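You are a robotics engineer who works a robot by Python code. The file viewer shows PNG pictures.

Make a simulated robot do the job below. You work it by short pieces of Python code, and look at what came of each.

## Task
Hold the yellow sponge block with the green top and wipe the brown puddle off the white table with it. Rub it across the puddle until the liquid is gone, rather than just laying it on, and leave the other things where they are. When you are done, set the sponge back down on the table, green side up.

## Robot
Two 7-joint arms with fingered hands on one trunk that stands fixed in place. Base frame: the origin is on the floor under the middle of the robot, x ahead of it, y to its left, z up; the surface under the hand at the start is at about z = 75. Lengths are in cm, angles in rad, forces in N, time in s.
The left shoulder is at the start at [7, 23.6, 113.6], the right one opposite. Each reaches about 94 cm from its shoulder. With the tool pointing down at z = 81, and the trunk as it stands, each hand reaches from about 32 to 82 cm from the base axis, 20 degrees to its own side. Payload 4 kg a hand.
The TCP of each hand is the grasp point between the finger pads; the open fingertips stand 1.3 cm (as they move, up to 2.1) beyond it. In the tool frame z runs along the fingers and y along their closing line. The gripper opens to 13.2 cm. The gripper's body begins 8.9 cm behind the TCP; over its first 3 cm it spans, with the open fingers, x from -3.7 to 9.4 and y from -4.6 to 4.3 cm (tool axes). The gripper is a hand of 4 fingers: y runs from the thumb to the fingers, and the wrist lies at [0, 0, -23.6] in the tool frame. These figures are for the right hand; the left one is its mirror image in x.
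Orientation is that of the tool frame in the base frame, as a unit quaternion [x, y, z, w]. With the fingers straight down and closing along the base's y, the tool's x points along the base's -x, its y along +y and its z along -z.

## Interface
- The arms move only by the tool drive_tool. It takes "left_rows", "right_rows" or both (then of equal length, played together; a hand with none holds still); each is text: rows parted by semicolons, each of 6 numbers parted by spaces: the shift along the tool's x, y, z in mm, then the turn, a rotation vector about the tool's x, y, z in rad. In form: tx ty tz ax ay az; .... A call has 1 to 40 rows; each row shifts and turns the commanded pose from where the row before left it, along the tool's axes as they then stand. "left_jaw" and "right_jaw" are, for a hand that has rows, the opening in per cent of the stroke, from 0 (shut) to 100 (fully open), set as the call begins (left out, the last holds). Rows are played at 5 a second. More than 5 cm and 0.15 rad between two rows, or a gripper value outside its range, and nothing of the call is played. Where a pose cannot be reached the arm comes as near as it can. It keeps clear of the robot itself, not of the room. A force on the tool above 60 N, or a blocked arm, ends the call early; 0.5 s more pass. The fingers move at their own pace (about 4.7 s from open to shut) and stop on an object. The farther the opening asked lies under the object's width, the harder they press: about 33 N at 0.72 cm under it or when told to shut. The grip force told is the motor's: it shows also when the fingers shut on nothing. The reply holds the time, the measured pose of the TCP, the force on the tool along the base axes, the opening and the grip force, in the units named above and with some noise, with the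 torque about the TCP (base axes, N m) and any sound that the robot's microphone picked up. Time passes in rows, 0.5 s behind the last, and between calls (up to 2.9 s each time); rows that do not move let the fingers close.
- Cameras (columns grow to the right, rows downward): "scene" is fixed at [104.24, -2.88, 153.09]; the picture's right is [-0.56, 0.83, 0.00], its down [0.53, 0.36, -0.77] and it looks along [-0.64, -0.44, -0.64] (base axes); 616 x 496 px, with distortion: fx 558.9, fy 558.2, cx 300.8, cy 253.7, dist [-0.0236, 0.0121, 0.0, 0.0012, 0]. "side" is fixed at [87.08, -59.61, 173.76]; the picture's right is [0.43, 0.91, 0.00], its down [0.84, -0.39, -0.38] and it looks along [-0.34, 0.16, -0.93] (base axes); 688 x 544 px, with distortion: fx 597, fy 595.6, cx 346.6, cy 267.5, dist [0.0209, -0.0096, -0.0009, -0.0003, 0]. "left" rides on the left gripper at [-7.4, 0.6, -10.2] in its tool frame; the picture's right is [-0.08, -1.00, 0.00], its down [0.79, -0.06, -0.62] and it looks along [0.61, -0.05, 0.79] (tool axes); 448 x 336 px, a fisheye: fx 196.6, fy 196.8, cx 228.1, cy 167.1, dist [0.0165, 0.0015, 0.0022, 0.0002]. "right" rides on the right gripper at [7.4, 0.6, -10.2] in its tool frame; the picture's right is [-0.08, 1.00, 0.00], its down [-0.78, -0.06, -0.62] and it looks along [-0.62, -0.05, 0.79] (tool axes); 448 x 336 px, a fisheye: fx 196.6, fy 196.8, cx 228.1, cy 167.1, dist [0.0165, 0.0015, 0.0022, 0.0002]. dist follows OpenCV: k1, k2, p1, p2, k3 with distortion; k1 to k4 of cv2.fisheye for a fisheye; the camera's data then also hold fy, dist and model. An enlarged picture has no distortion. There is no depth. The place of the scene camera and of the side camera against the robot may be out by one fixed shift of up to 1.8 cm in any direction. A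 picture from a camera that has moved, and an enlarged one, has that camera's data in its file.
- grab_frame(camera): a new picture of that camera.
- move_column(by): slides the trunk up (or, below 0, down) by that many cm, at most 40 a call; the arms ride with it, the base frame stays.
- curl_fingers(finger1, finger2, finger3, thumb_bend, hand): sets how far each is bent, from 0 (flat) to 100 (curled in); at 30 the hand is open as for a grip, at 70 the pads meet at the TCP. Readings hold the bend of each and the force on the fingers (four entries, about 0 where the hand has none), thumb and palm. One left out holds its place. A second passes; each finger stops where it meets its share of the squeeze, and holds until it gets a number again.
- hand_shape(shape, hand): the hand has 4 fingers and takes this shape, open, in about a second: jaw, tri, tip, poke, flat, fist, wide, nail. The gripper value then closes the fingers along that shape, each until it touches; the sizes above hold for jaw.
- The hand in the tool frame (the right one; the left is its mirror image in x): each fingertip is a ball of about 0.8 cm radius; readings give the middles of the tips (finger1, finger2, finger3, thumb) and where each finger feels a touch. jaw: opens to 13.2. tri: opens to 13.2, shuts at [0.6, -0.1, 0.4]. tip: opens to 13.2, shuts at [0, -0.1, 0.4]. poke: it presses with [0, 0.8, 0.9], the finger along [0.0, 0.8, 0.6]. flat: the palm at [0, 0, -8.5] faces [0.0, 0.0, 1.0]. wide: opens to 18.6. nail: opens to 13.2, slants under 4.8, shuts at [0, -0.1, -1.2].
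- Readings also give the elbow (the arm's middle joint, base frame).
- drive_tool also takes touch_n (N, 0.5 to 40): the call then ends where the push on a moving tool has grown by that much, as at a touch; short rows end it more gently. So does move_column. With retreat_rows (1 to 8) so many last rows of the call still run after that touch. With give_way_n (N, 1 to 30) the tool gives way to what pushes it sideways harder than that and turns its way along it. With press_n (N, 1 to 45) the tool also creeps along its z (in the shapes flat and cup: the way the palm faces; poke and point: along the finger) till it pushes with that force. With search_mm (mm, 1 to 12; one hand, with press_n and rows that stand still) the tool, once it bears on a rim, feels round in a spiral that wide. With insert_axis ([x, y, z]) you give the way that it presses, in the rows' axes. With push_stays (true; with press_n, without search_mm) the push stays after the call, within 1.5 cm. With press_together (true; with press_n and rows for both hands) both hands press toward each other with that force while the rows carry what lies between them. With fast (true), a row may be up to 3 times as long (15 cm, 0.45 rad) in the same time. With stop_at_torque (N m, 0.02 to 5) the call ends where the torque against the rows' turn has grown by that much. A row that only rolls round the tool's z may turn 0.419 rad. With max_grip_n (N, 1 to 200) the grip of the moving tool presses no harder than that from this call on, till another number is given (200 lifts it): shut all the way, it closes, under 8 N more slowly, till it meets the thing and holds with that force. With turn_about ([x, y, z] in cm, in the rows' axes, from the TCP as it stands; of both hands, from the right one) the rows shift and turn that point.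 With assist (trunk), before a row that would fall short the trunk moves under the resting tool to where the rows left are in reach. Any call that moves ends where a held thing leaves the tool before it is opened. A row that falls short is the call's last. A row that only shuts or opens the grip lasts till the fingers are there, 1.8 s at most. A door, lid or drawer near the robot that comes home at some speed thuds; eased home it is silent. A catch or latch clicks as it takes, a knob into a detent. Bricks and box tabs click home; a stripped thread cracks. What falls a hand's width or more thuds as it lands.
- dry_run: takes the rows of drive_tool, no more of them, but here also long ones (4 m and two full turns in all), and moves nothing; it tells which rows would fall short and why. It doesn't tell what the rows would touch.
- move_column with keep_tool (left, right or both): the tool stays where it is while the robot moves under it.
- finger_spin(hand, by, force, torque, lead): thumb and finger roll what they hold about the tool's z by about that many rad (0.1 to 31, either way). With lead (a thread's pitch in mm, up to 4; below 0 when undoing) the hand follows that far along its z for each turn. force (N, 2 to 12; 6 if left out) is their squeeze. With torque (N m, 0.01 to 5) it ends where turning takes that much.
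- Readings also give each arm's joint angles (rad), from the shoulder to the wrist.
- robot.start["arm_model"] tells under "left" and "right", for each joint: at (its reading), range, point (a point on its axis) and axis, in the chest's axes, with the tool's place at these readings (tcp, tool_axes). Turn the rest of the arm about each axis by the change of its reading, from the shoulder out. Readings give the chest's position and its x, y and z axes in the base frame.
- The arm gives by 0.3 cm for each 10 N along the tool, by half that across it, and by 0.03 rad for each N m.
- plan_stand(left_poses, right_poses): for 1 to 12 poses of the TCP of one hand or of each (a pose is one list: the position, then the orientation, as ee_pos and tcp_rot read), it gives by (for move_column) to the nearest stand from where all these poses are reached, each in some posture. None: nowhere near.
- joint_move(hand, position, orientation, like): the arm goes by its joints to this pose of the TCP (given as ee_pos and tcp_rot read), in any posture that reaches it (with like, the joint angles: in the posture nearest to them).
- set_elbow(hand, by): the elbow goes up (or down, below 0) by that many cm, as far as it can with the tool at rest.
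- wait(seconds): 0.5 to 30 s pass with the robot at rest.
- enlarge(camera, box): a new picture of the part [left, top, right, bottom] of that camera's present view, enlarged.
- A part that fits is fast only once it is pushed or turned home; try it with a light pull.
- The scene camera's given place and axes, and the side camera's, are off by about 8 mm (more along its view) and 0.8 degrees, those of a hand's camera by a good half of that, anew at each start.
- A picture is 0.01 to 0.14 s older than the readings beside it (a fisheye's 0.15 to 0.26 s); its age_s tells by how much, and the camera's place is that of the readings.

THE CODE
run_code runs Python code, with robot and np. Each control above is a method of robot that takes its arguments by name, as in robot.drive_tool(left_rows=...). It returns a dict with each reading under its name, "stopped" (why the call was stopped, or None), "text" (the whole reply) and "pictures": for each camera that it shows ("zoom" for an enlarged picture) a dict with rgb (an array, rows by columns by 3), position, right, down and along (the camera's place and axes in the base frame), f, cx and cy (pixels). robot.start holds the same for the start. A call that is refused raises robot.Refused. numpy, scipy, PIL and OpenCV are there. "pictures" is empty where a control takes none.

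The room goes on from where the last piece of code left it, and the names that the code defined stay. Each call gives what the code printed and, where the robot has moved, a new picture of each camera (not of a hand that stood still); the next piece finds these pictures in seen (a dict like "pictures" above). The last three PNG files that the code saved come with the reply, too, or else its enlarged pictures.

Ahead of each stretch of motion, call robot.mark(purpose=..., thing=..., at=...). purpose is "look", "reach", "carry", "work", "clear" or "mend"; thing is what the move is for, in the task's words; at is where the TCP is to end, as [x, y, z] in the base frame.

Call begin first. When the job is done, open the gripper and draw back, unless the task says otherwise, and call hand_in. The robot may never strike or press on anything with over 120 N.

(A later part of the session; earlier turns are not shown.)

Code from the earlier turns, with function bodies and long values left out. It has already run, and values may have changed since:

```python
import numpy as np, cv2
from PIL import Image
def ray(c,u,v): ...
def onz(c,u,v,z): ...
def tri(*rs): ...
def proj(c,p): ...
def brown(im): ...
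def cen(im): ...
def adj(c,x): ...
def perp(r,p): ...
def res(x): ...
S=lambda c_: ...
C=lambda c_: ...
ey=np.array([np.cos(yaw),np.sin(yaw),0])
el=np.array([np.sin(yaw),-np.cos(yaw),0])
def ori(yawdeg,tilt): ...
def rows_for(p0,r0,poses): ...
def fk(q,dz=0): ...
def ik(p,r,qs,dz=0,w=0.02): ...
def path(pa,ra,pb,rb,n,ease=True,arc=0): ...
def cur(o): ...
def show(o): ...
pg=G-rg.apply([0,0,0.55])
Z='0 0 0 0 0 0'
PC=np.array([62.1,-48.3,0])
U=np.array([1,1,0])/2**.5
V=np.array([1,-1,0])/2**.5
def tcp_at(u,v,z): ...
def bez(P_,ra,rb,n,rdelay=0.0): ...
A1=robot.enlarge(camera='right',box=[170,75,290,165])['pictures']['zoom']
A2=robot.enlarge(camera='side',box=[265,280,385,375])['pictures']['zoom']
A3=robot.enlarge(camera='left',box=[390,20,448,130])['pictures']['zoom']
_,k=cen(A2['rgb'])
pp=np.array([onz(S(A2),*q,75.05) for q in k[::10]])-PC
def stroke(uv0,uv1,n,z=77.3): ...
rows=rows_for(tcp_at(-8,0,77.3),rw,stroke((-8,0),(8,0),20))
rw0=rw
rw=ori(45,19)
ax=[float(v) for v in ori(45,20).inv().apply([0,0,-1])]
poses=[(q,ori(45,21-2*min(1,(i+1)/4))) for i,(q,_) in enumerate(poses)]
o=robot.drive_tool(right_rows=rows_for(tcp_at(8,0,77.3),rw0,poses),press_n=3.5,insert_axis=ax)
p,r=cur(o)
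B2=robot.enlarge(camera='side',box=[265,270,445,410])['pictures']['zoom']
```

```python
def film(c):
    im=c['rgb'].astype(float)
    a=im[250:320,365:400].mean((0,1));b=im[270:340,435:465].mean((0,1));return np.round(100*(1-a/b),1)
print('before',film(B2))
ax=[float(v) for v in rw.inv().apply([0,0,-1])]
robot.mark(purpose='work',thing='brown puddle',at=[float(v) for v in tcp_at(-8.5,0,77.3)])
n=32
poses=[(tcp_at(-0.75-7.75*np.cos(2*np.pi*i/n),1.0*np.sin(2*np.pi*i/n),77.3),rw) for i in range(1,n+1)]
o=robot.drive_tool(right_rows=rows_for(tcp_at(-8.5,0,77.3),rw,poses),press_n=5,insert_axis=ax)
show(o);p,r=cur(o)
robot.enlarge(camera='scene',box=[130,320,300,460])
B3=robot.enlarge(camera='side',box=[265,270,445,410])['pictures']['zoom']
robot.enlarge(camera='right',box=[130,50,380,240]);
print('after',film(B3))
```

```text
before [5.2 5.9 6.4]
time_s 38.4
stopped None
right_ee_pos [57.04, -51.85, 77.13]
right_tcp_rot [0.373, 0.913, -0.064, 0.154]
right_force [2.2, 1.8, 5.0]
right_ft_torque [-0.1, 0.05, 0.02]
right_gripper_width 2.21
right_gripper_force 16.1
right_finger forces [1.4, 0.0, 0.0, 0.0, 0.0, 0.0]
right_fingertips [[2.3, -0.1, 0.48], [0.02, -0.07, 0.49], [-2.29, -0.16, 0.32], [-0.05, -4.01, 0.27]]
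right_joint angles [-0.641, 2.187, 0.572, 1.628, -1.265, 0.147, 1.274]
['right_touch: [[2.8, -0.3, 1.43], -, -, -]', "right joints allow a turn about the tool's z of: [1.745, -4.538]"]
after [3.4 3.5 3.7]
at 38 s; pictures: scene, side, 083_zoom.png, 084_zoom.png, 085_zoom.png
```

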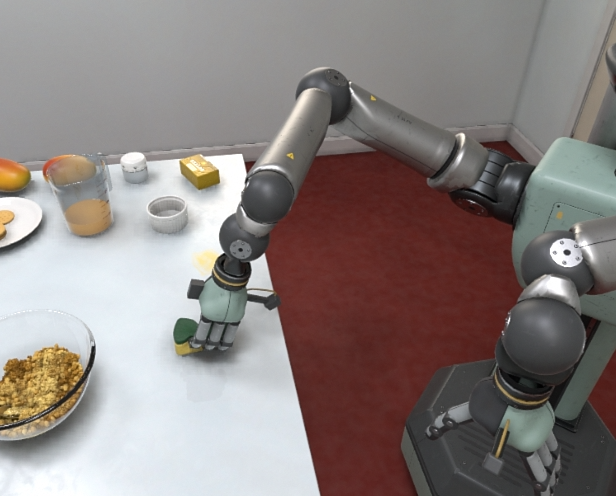

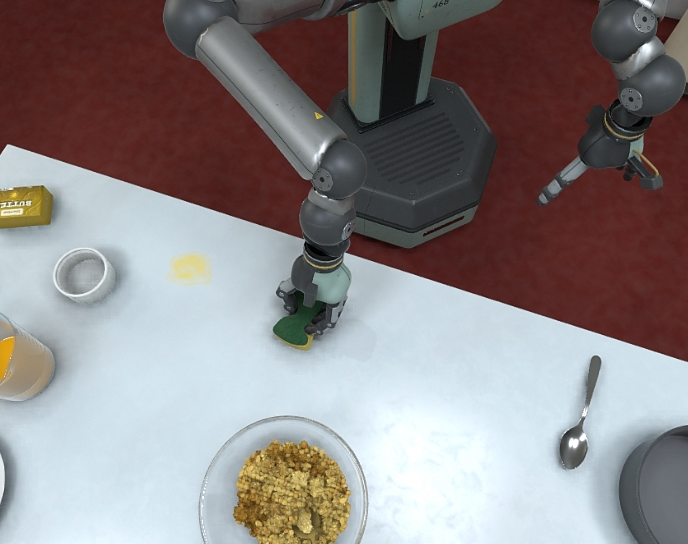

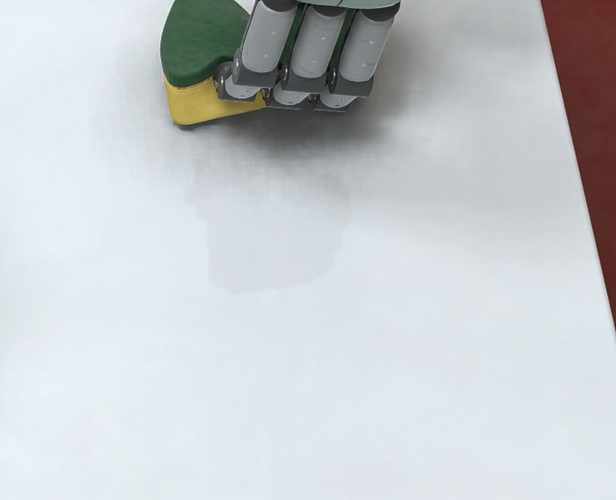

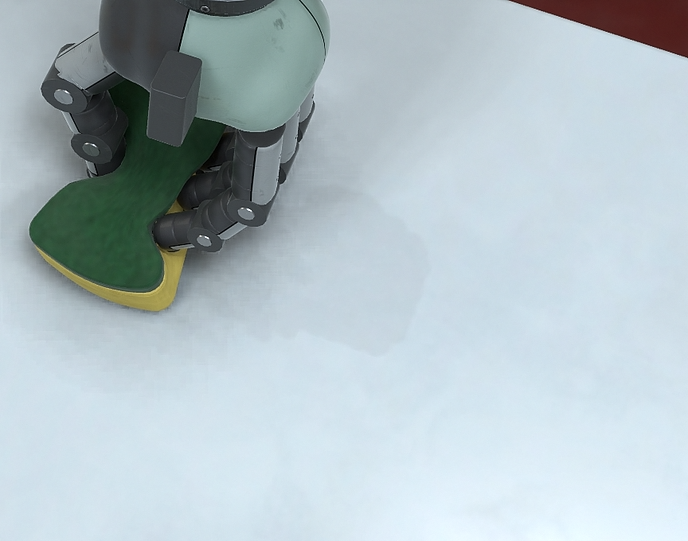

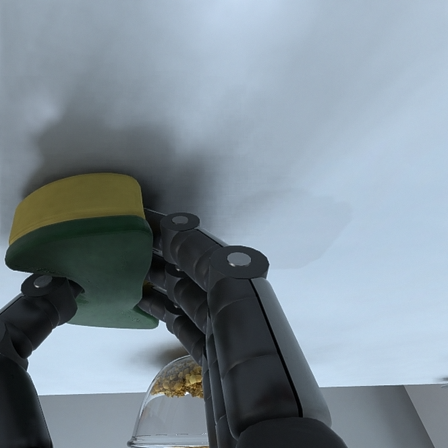

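```python
robot.mark(purpose='work',thing='brown puddle',at=[float(v) for v in tcp_at(-8.5,0,77.3)])
n=28
poses=[(tcp_at(-1-7.5*np.cos(2*np.pi*i/n),0.8*np.sin(2*np.pi*i/n),77.3),rw) for i in range(1,n+1)]
o=robot.drive_tool(right_rows=rows_for(tcp_at(-8.5,0,77.3),rw,poses),press_n=4,insert_axis=ax)
show(o);p,r=cur(o)
robot.enlarge(camera='scene',box=[130,320,300,460])
B4=robot.enlarge(camera='side',box=[265,270,445,410])['pictures']['zoom']
robot.enlarge(camera='right',box=[130,50,380,240]);
print('after',film(B4))
```

```text
time_s 44.5
stopped None
right_ee_pos [56.88, -51.77, 77.25]
right_tcp_rot [0.373, 0.913, -0.064, 0.154]
right_force [0.9, 2.1, 4.5]
right_ft_torque [-0.09, 0.04, -0.01]
right_gripper_width 2.23
right_gripper_force 15.4
right_finger forces [0.6, 0.0, 0.0, 0.0, 0.0, 0.0]
right_fingertips [[2.3, -0.1, 0.48], [0.02, -0.07, 0.49], [-2.29, -0.16, 0.32], [-0.05, -4.01, 0.27]]
right_joint angles [-0.623, 2.199, 0.538, 1.634, -1.243, 0.161, 1.281]
['right_touch: [[2.79, -0.32, 1.35], -, -, -]', "right joints allow a turn about the tool's z of: [1.745, -4.538]"]
after [1.9 1.8 1.9]
at 44 s; pictures: scene, side, 088_zoom.png, 089_zoom.png, 090_zoom.png
```

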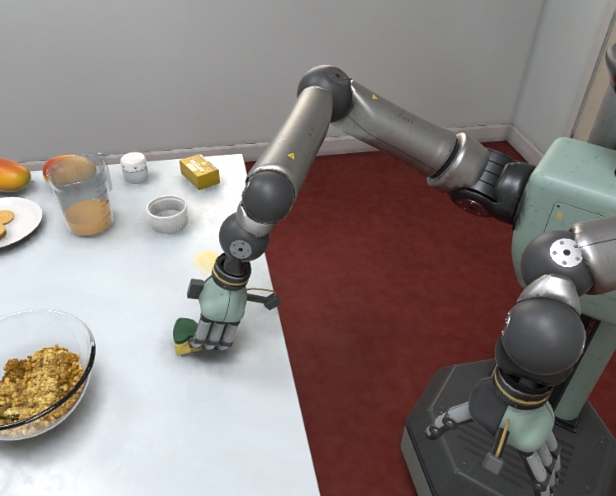

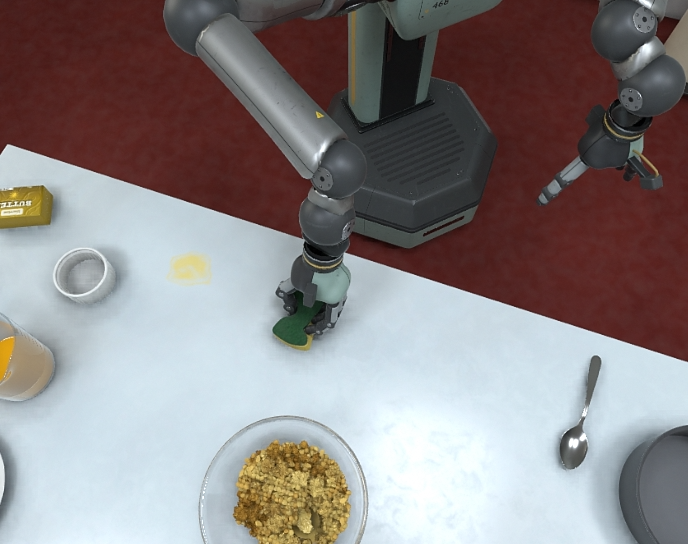

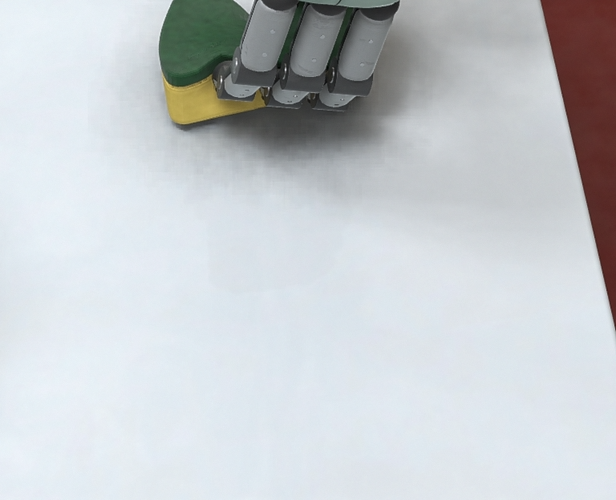

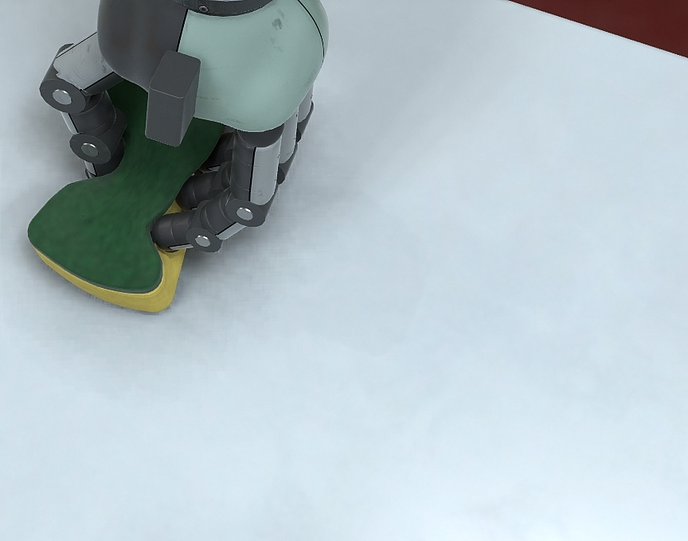

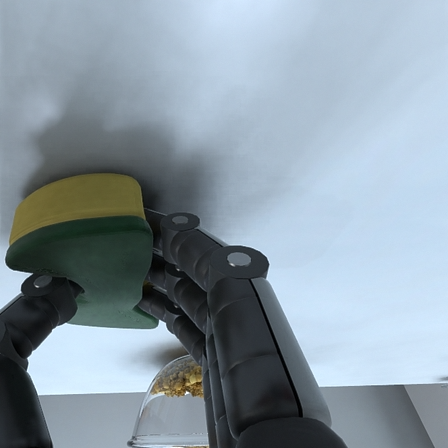

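```python
rp=ori(21.8,21)
pd=pg+0.8*ey-1.1*el;pd[2]=77.45
pa=pd+np.array([0,0,1.4]);print(pd)
robot.mark(purpose='carry',thing='yellow sponge block with the green top',at=[float(v) for v in pd])
pc=p-[0,0,0.12]
poses=bez([pc,pc+[0,-2,7],pa+[-0.8,3,5],pa],r,rp,16)
d=robot.dry_run(right_rows=rows_for(pc,r,poses+[(pd,rp)]))['text'];print(d)
if 'every row is in reach' in d:
    o=robot.drive_tool(right_rows=rows_for(pc,r,poses))
    show(o);p,r=cur(o)
    if not o['stopped']:
        o=robot.drive_tool(right_rows=rows_for(p,r,path(p,r,np.r_[p[:2],pd[2]],r,4)),touch_n=3)
        show(o);p,r=cur(o)
    robot.enlarge(camera='scene',box=[130,300,300,460])
    robot.enlarge(camera='side',box=[245,260,445,410])
    robot.enlarge(camera='scene',box=[30,245,150,335])
```

```text
[ 59.32 -79.93  77.45]
every row is in reach
right fingertips at the last pose, as now bent (base frame): [[58.6, -78.3, 76.2], [59.4, -80.3, 77.0], [60.1, -82.3, 77.9], [55.7, -81.7, 77.2]]
time_s 49.0
stopped None
right_ee_pos [59.4, -80.04, 78.89]
right_tcp_rot [0.549, 0.815, -0.103, 0.152]
right_force [0.2, 0.2, -0.2]
right_ft_torque [-0.01, 0.02, 0.02]
right_gripper_width 2.58
right_gripper_force 7.1
right_finger forces [0.0, 0.1, 0.1, 0.0, 0.0, 0.0]
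right_fingertips [[2.28, 0.15, 0.59], [-0.1, 0.2, 0.57], [-2.24, 0.05, 0.52], [-0.02, -4.37, 0.41]]
right_joint angles [-1.127, 2.443, -0.164, 0.463, -0.574, 1.028, 1.477]
["right joints allow a turn about the tool's z of: [1.571, -5.585]"]
time_s 50.6
stopped stopped in row 4 (right hand): the force on the tool changed by as much as was asked; the commanded pose now lies on the row's line, as far along as the tool got
right_ee_pos [59.45, -80.19, 77.7]
right_tcp_rot [0.553, 0.813, -0.104, 0.151]
right_force [-0.4, 0.9, 1.5]
right_ft_torque [-0.05, -0.01, 0.02]
right_gripper_width 2.47
right_gripper_force 11.1
right_finger forces [0.1, 0.1, 0.0, 0.1, 0.0, 0.0]
right_fingertips [[2.19, 0.12, 0.57], [-0.02, 0.09, 0.47], [-2.24, 0.05, 0.52], [0.01, -4.32, 0.28]]
right_joint angles [-1.117, 2.442, -0.195, 0.517, -0.506, 0.998, 1.55]
["right joints allow a turn about the tool's z of: [1.571, -5.411]", "stopped in row 4 (right hand): the force on the tool changed by as much as was asked; the commanded pose now lies on the row's line, as far along as the tool got"]
at 51 s; pictures: scene, right, side, 095_zoom.png, 096_zoom.png, 097_zoom.png
```

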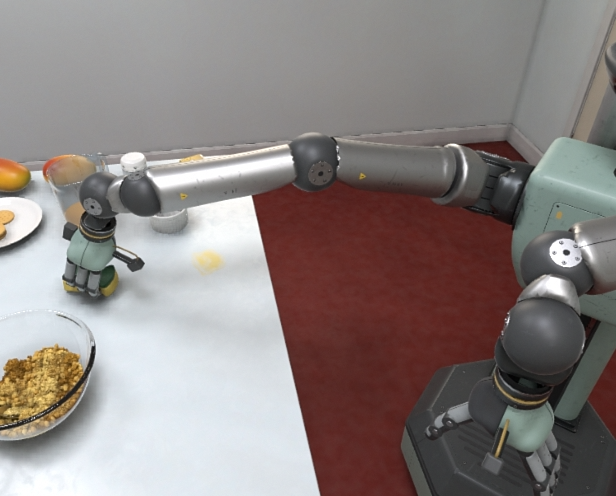

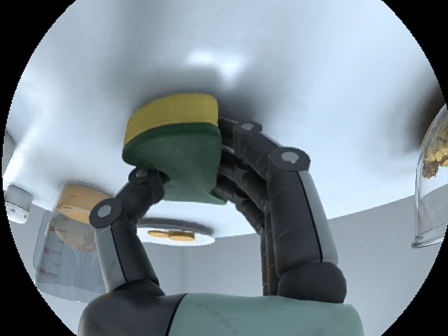

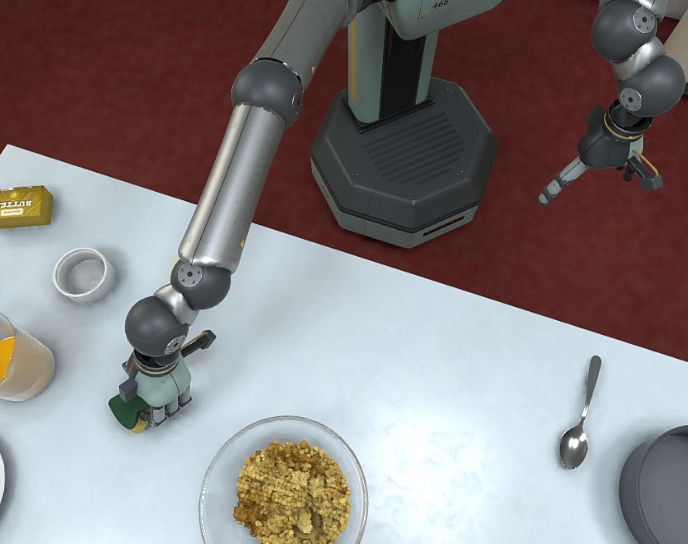

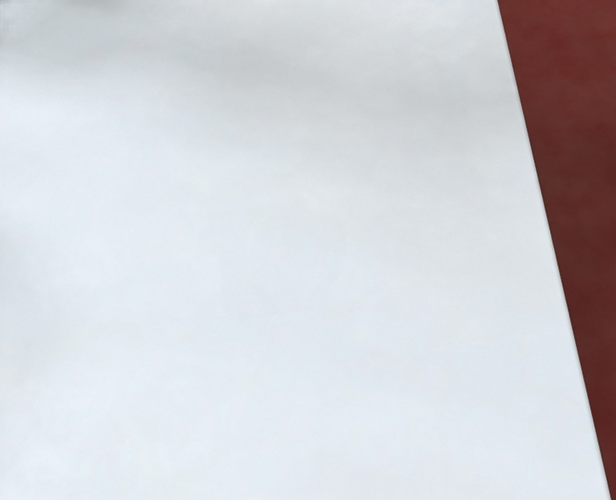

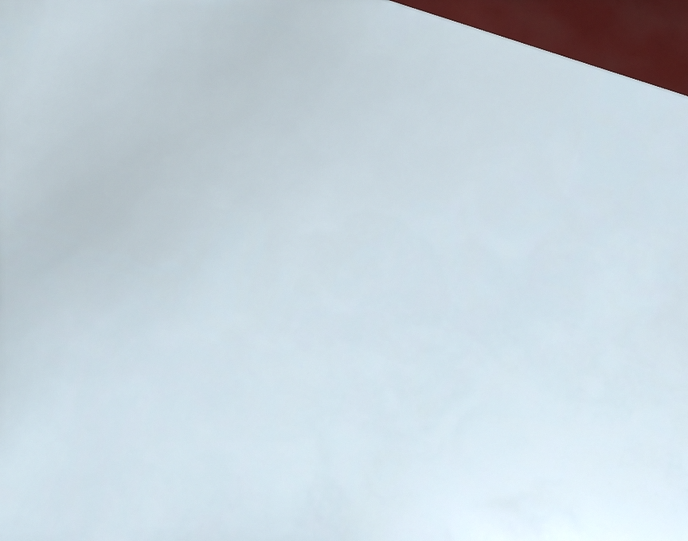

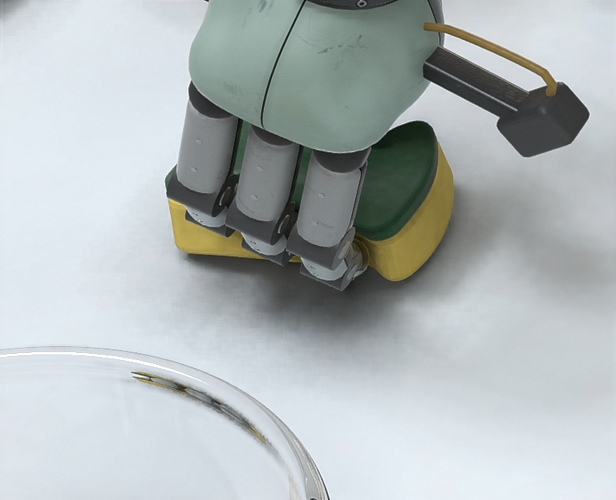

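```python
pe=np.array([50.,-66.,93.])
robot.mark(purpose='clear',thing='yellow sponge block with the green top',at=[float(v) for v in pe])
o=robot.drive_tool(right_rows='; '.join([Z]*6),right_jaw=100)
show(o);p,r=cur(o)
ft=np.array(o['right_fingertips'])
if o['right_gripper_width']>10 and ft[3,1]<-6.5:
    re_=ori(30,16)
    poses=bez([p,p+[-1.5,3,9],pe+[3,-5,-1],pe],r,re_,12)
    rows=rows_for(p,r,poses)
    d=robot.dry_run(right_rows=rows)['text'];print(d)
    if 'every row is in reach' in d:
        o=robot.drive_tool(right_rows=rows);show(o);p,r=cur(o)
robot.enlarge(camera='scene',box=[30,245,150,335])
robot.enlarge(camera='side',box=[80,260,440,480]);
```

```text
time_s 52.5
stopped None
right_ee_pos [59.47, -80.15, 77.69]
right_tcp_rot [0.553, 0.813, -0.104, 0.151]
right_force [-0.2, 0.4, -0.1]
right_ft_torque [0.0, -0.02, 0.0]
right_gripper_width 13.13
right_gripper_force 0.1
right_finger forces [0.0, 0.0, 0.0, 0.0, 0.0, 0.0]
right_fingertips [[2.31, 7.44, 0.52], [0.02, 7.34, 0.52], [-2.27, 7.38, 0.5], [-0.01, -7.5, 0.36]]
right_joint angles [-1.114, 2.442, -0.194, 0.52, -0.508, 0.997, 1.548]
['right_mean force: [-0.13, 0.14, 0.76]', "right joints allow a turn about the tool's z of: [1.571, -5.411]"]
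every row is in reach
right fingertips at the last pose, as now bent (base frame): [[55.2, -60.4, 91.8], [56.3, -62.4, 92.5], [57.4, -64.3, 93.1], [43.4, -69.8, 92.5]]
time_s 56.0
stopped None
right_ee_pos [49.83, -65.97, 92.97]
right_tcp_rot [0.495, 0.857, -0.068, 0.123]
right_force [0.8, 0.6, -0.5]
right_ft_torque [0.0, -0.01, -0.02]
right_gripper_width 13.12
right_gripper_force 0.0
right_finger forces [0.0, 0.1, 0.1, 0.1, 0.1, 0.1]
right_fingertips [[2.31, 7.44, 0.52], [0.02, 7.34, 0.52], [-2.27, 7.38, 0.5], [-0.01, -7.5, 0.36]]
right_joint angles [-0.304, 2.498, -0.086, 1.248, -1.173, 0.742, 1.105]
["right joints allow a turn about the tool's z of: [1.92, -4.189]"]
at 56 s; pictures: scene, right, side, 102_zoom.png, 103_zoom.png
```

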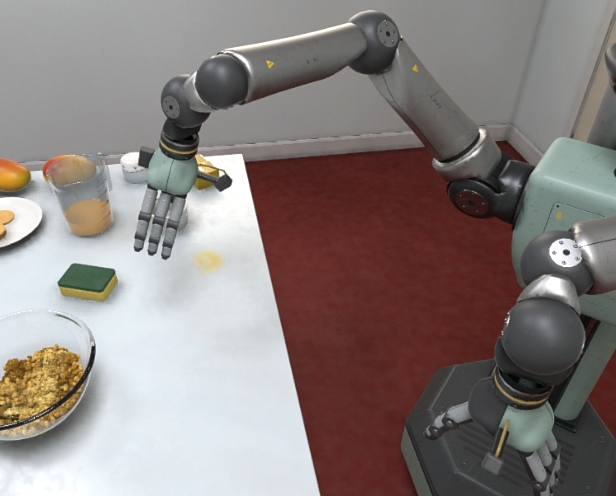

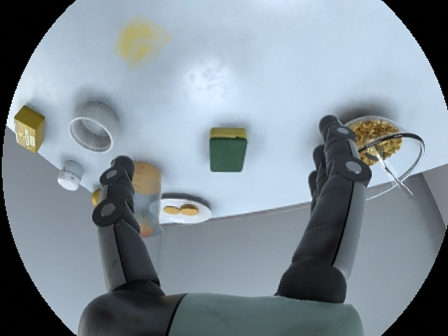

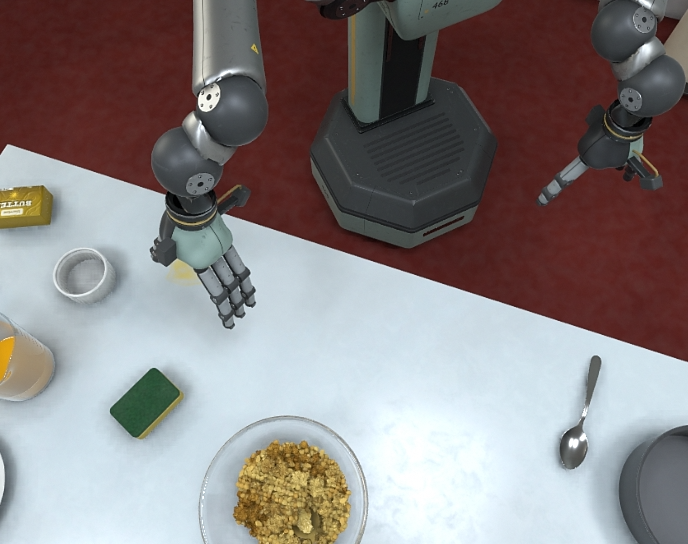

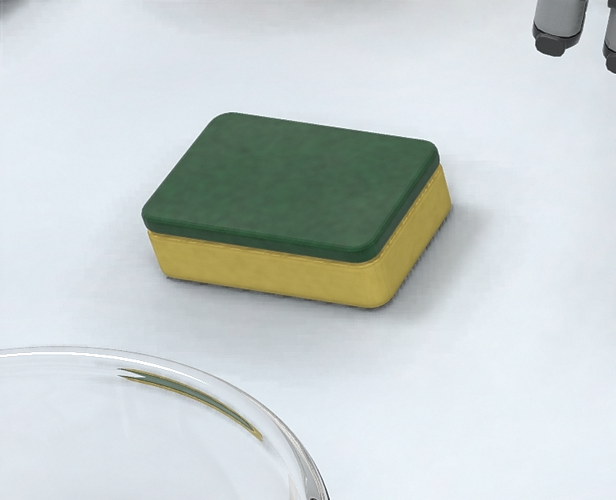

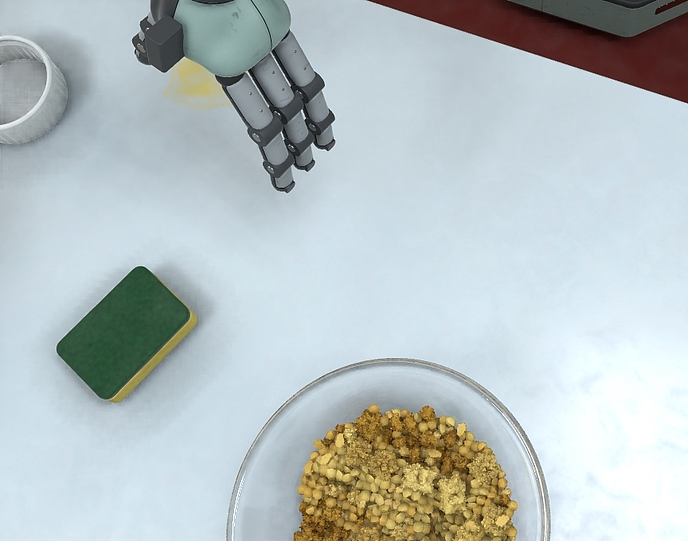

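Request:
hand_in()

```text
Handed in.
```

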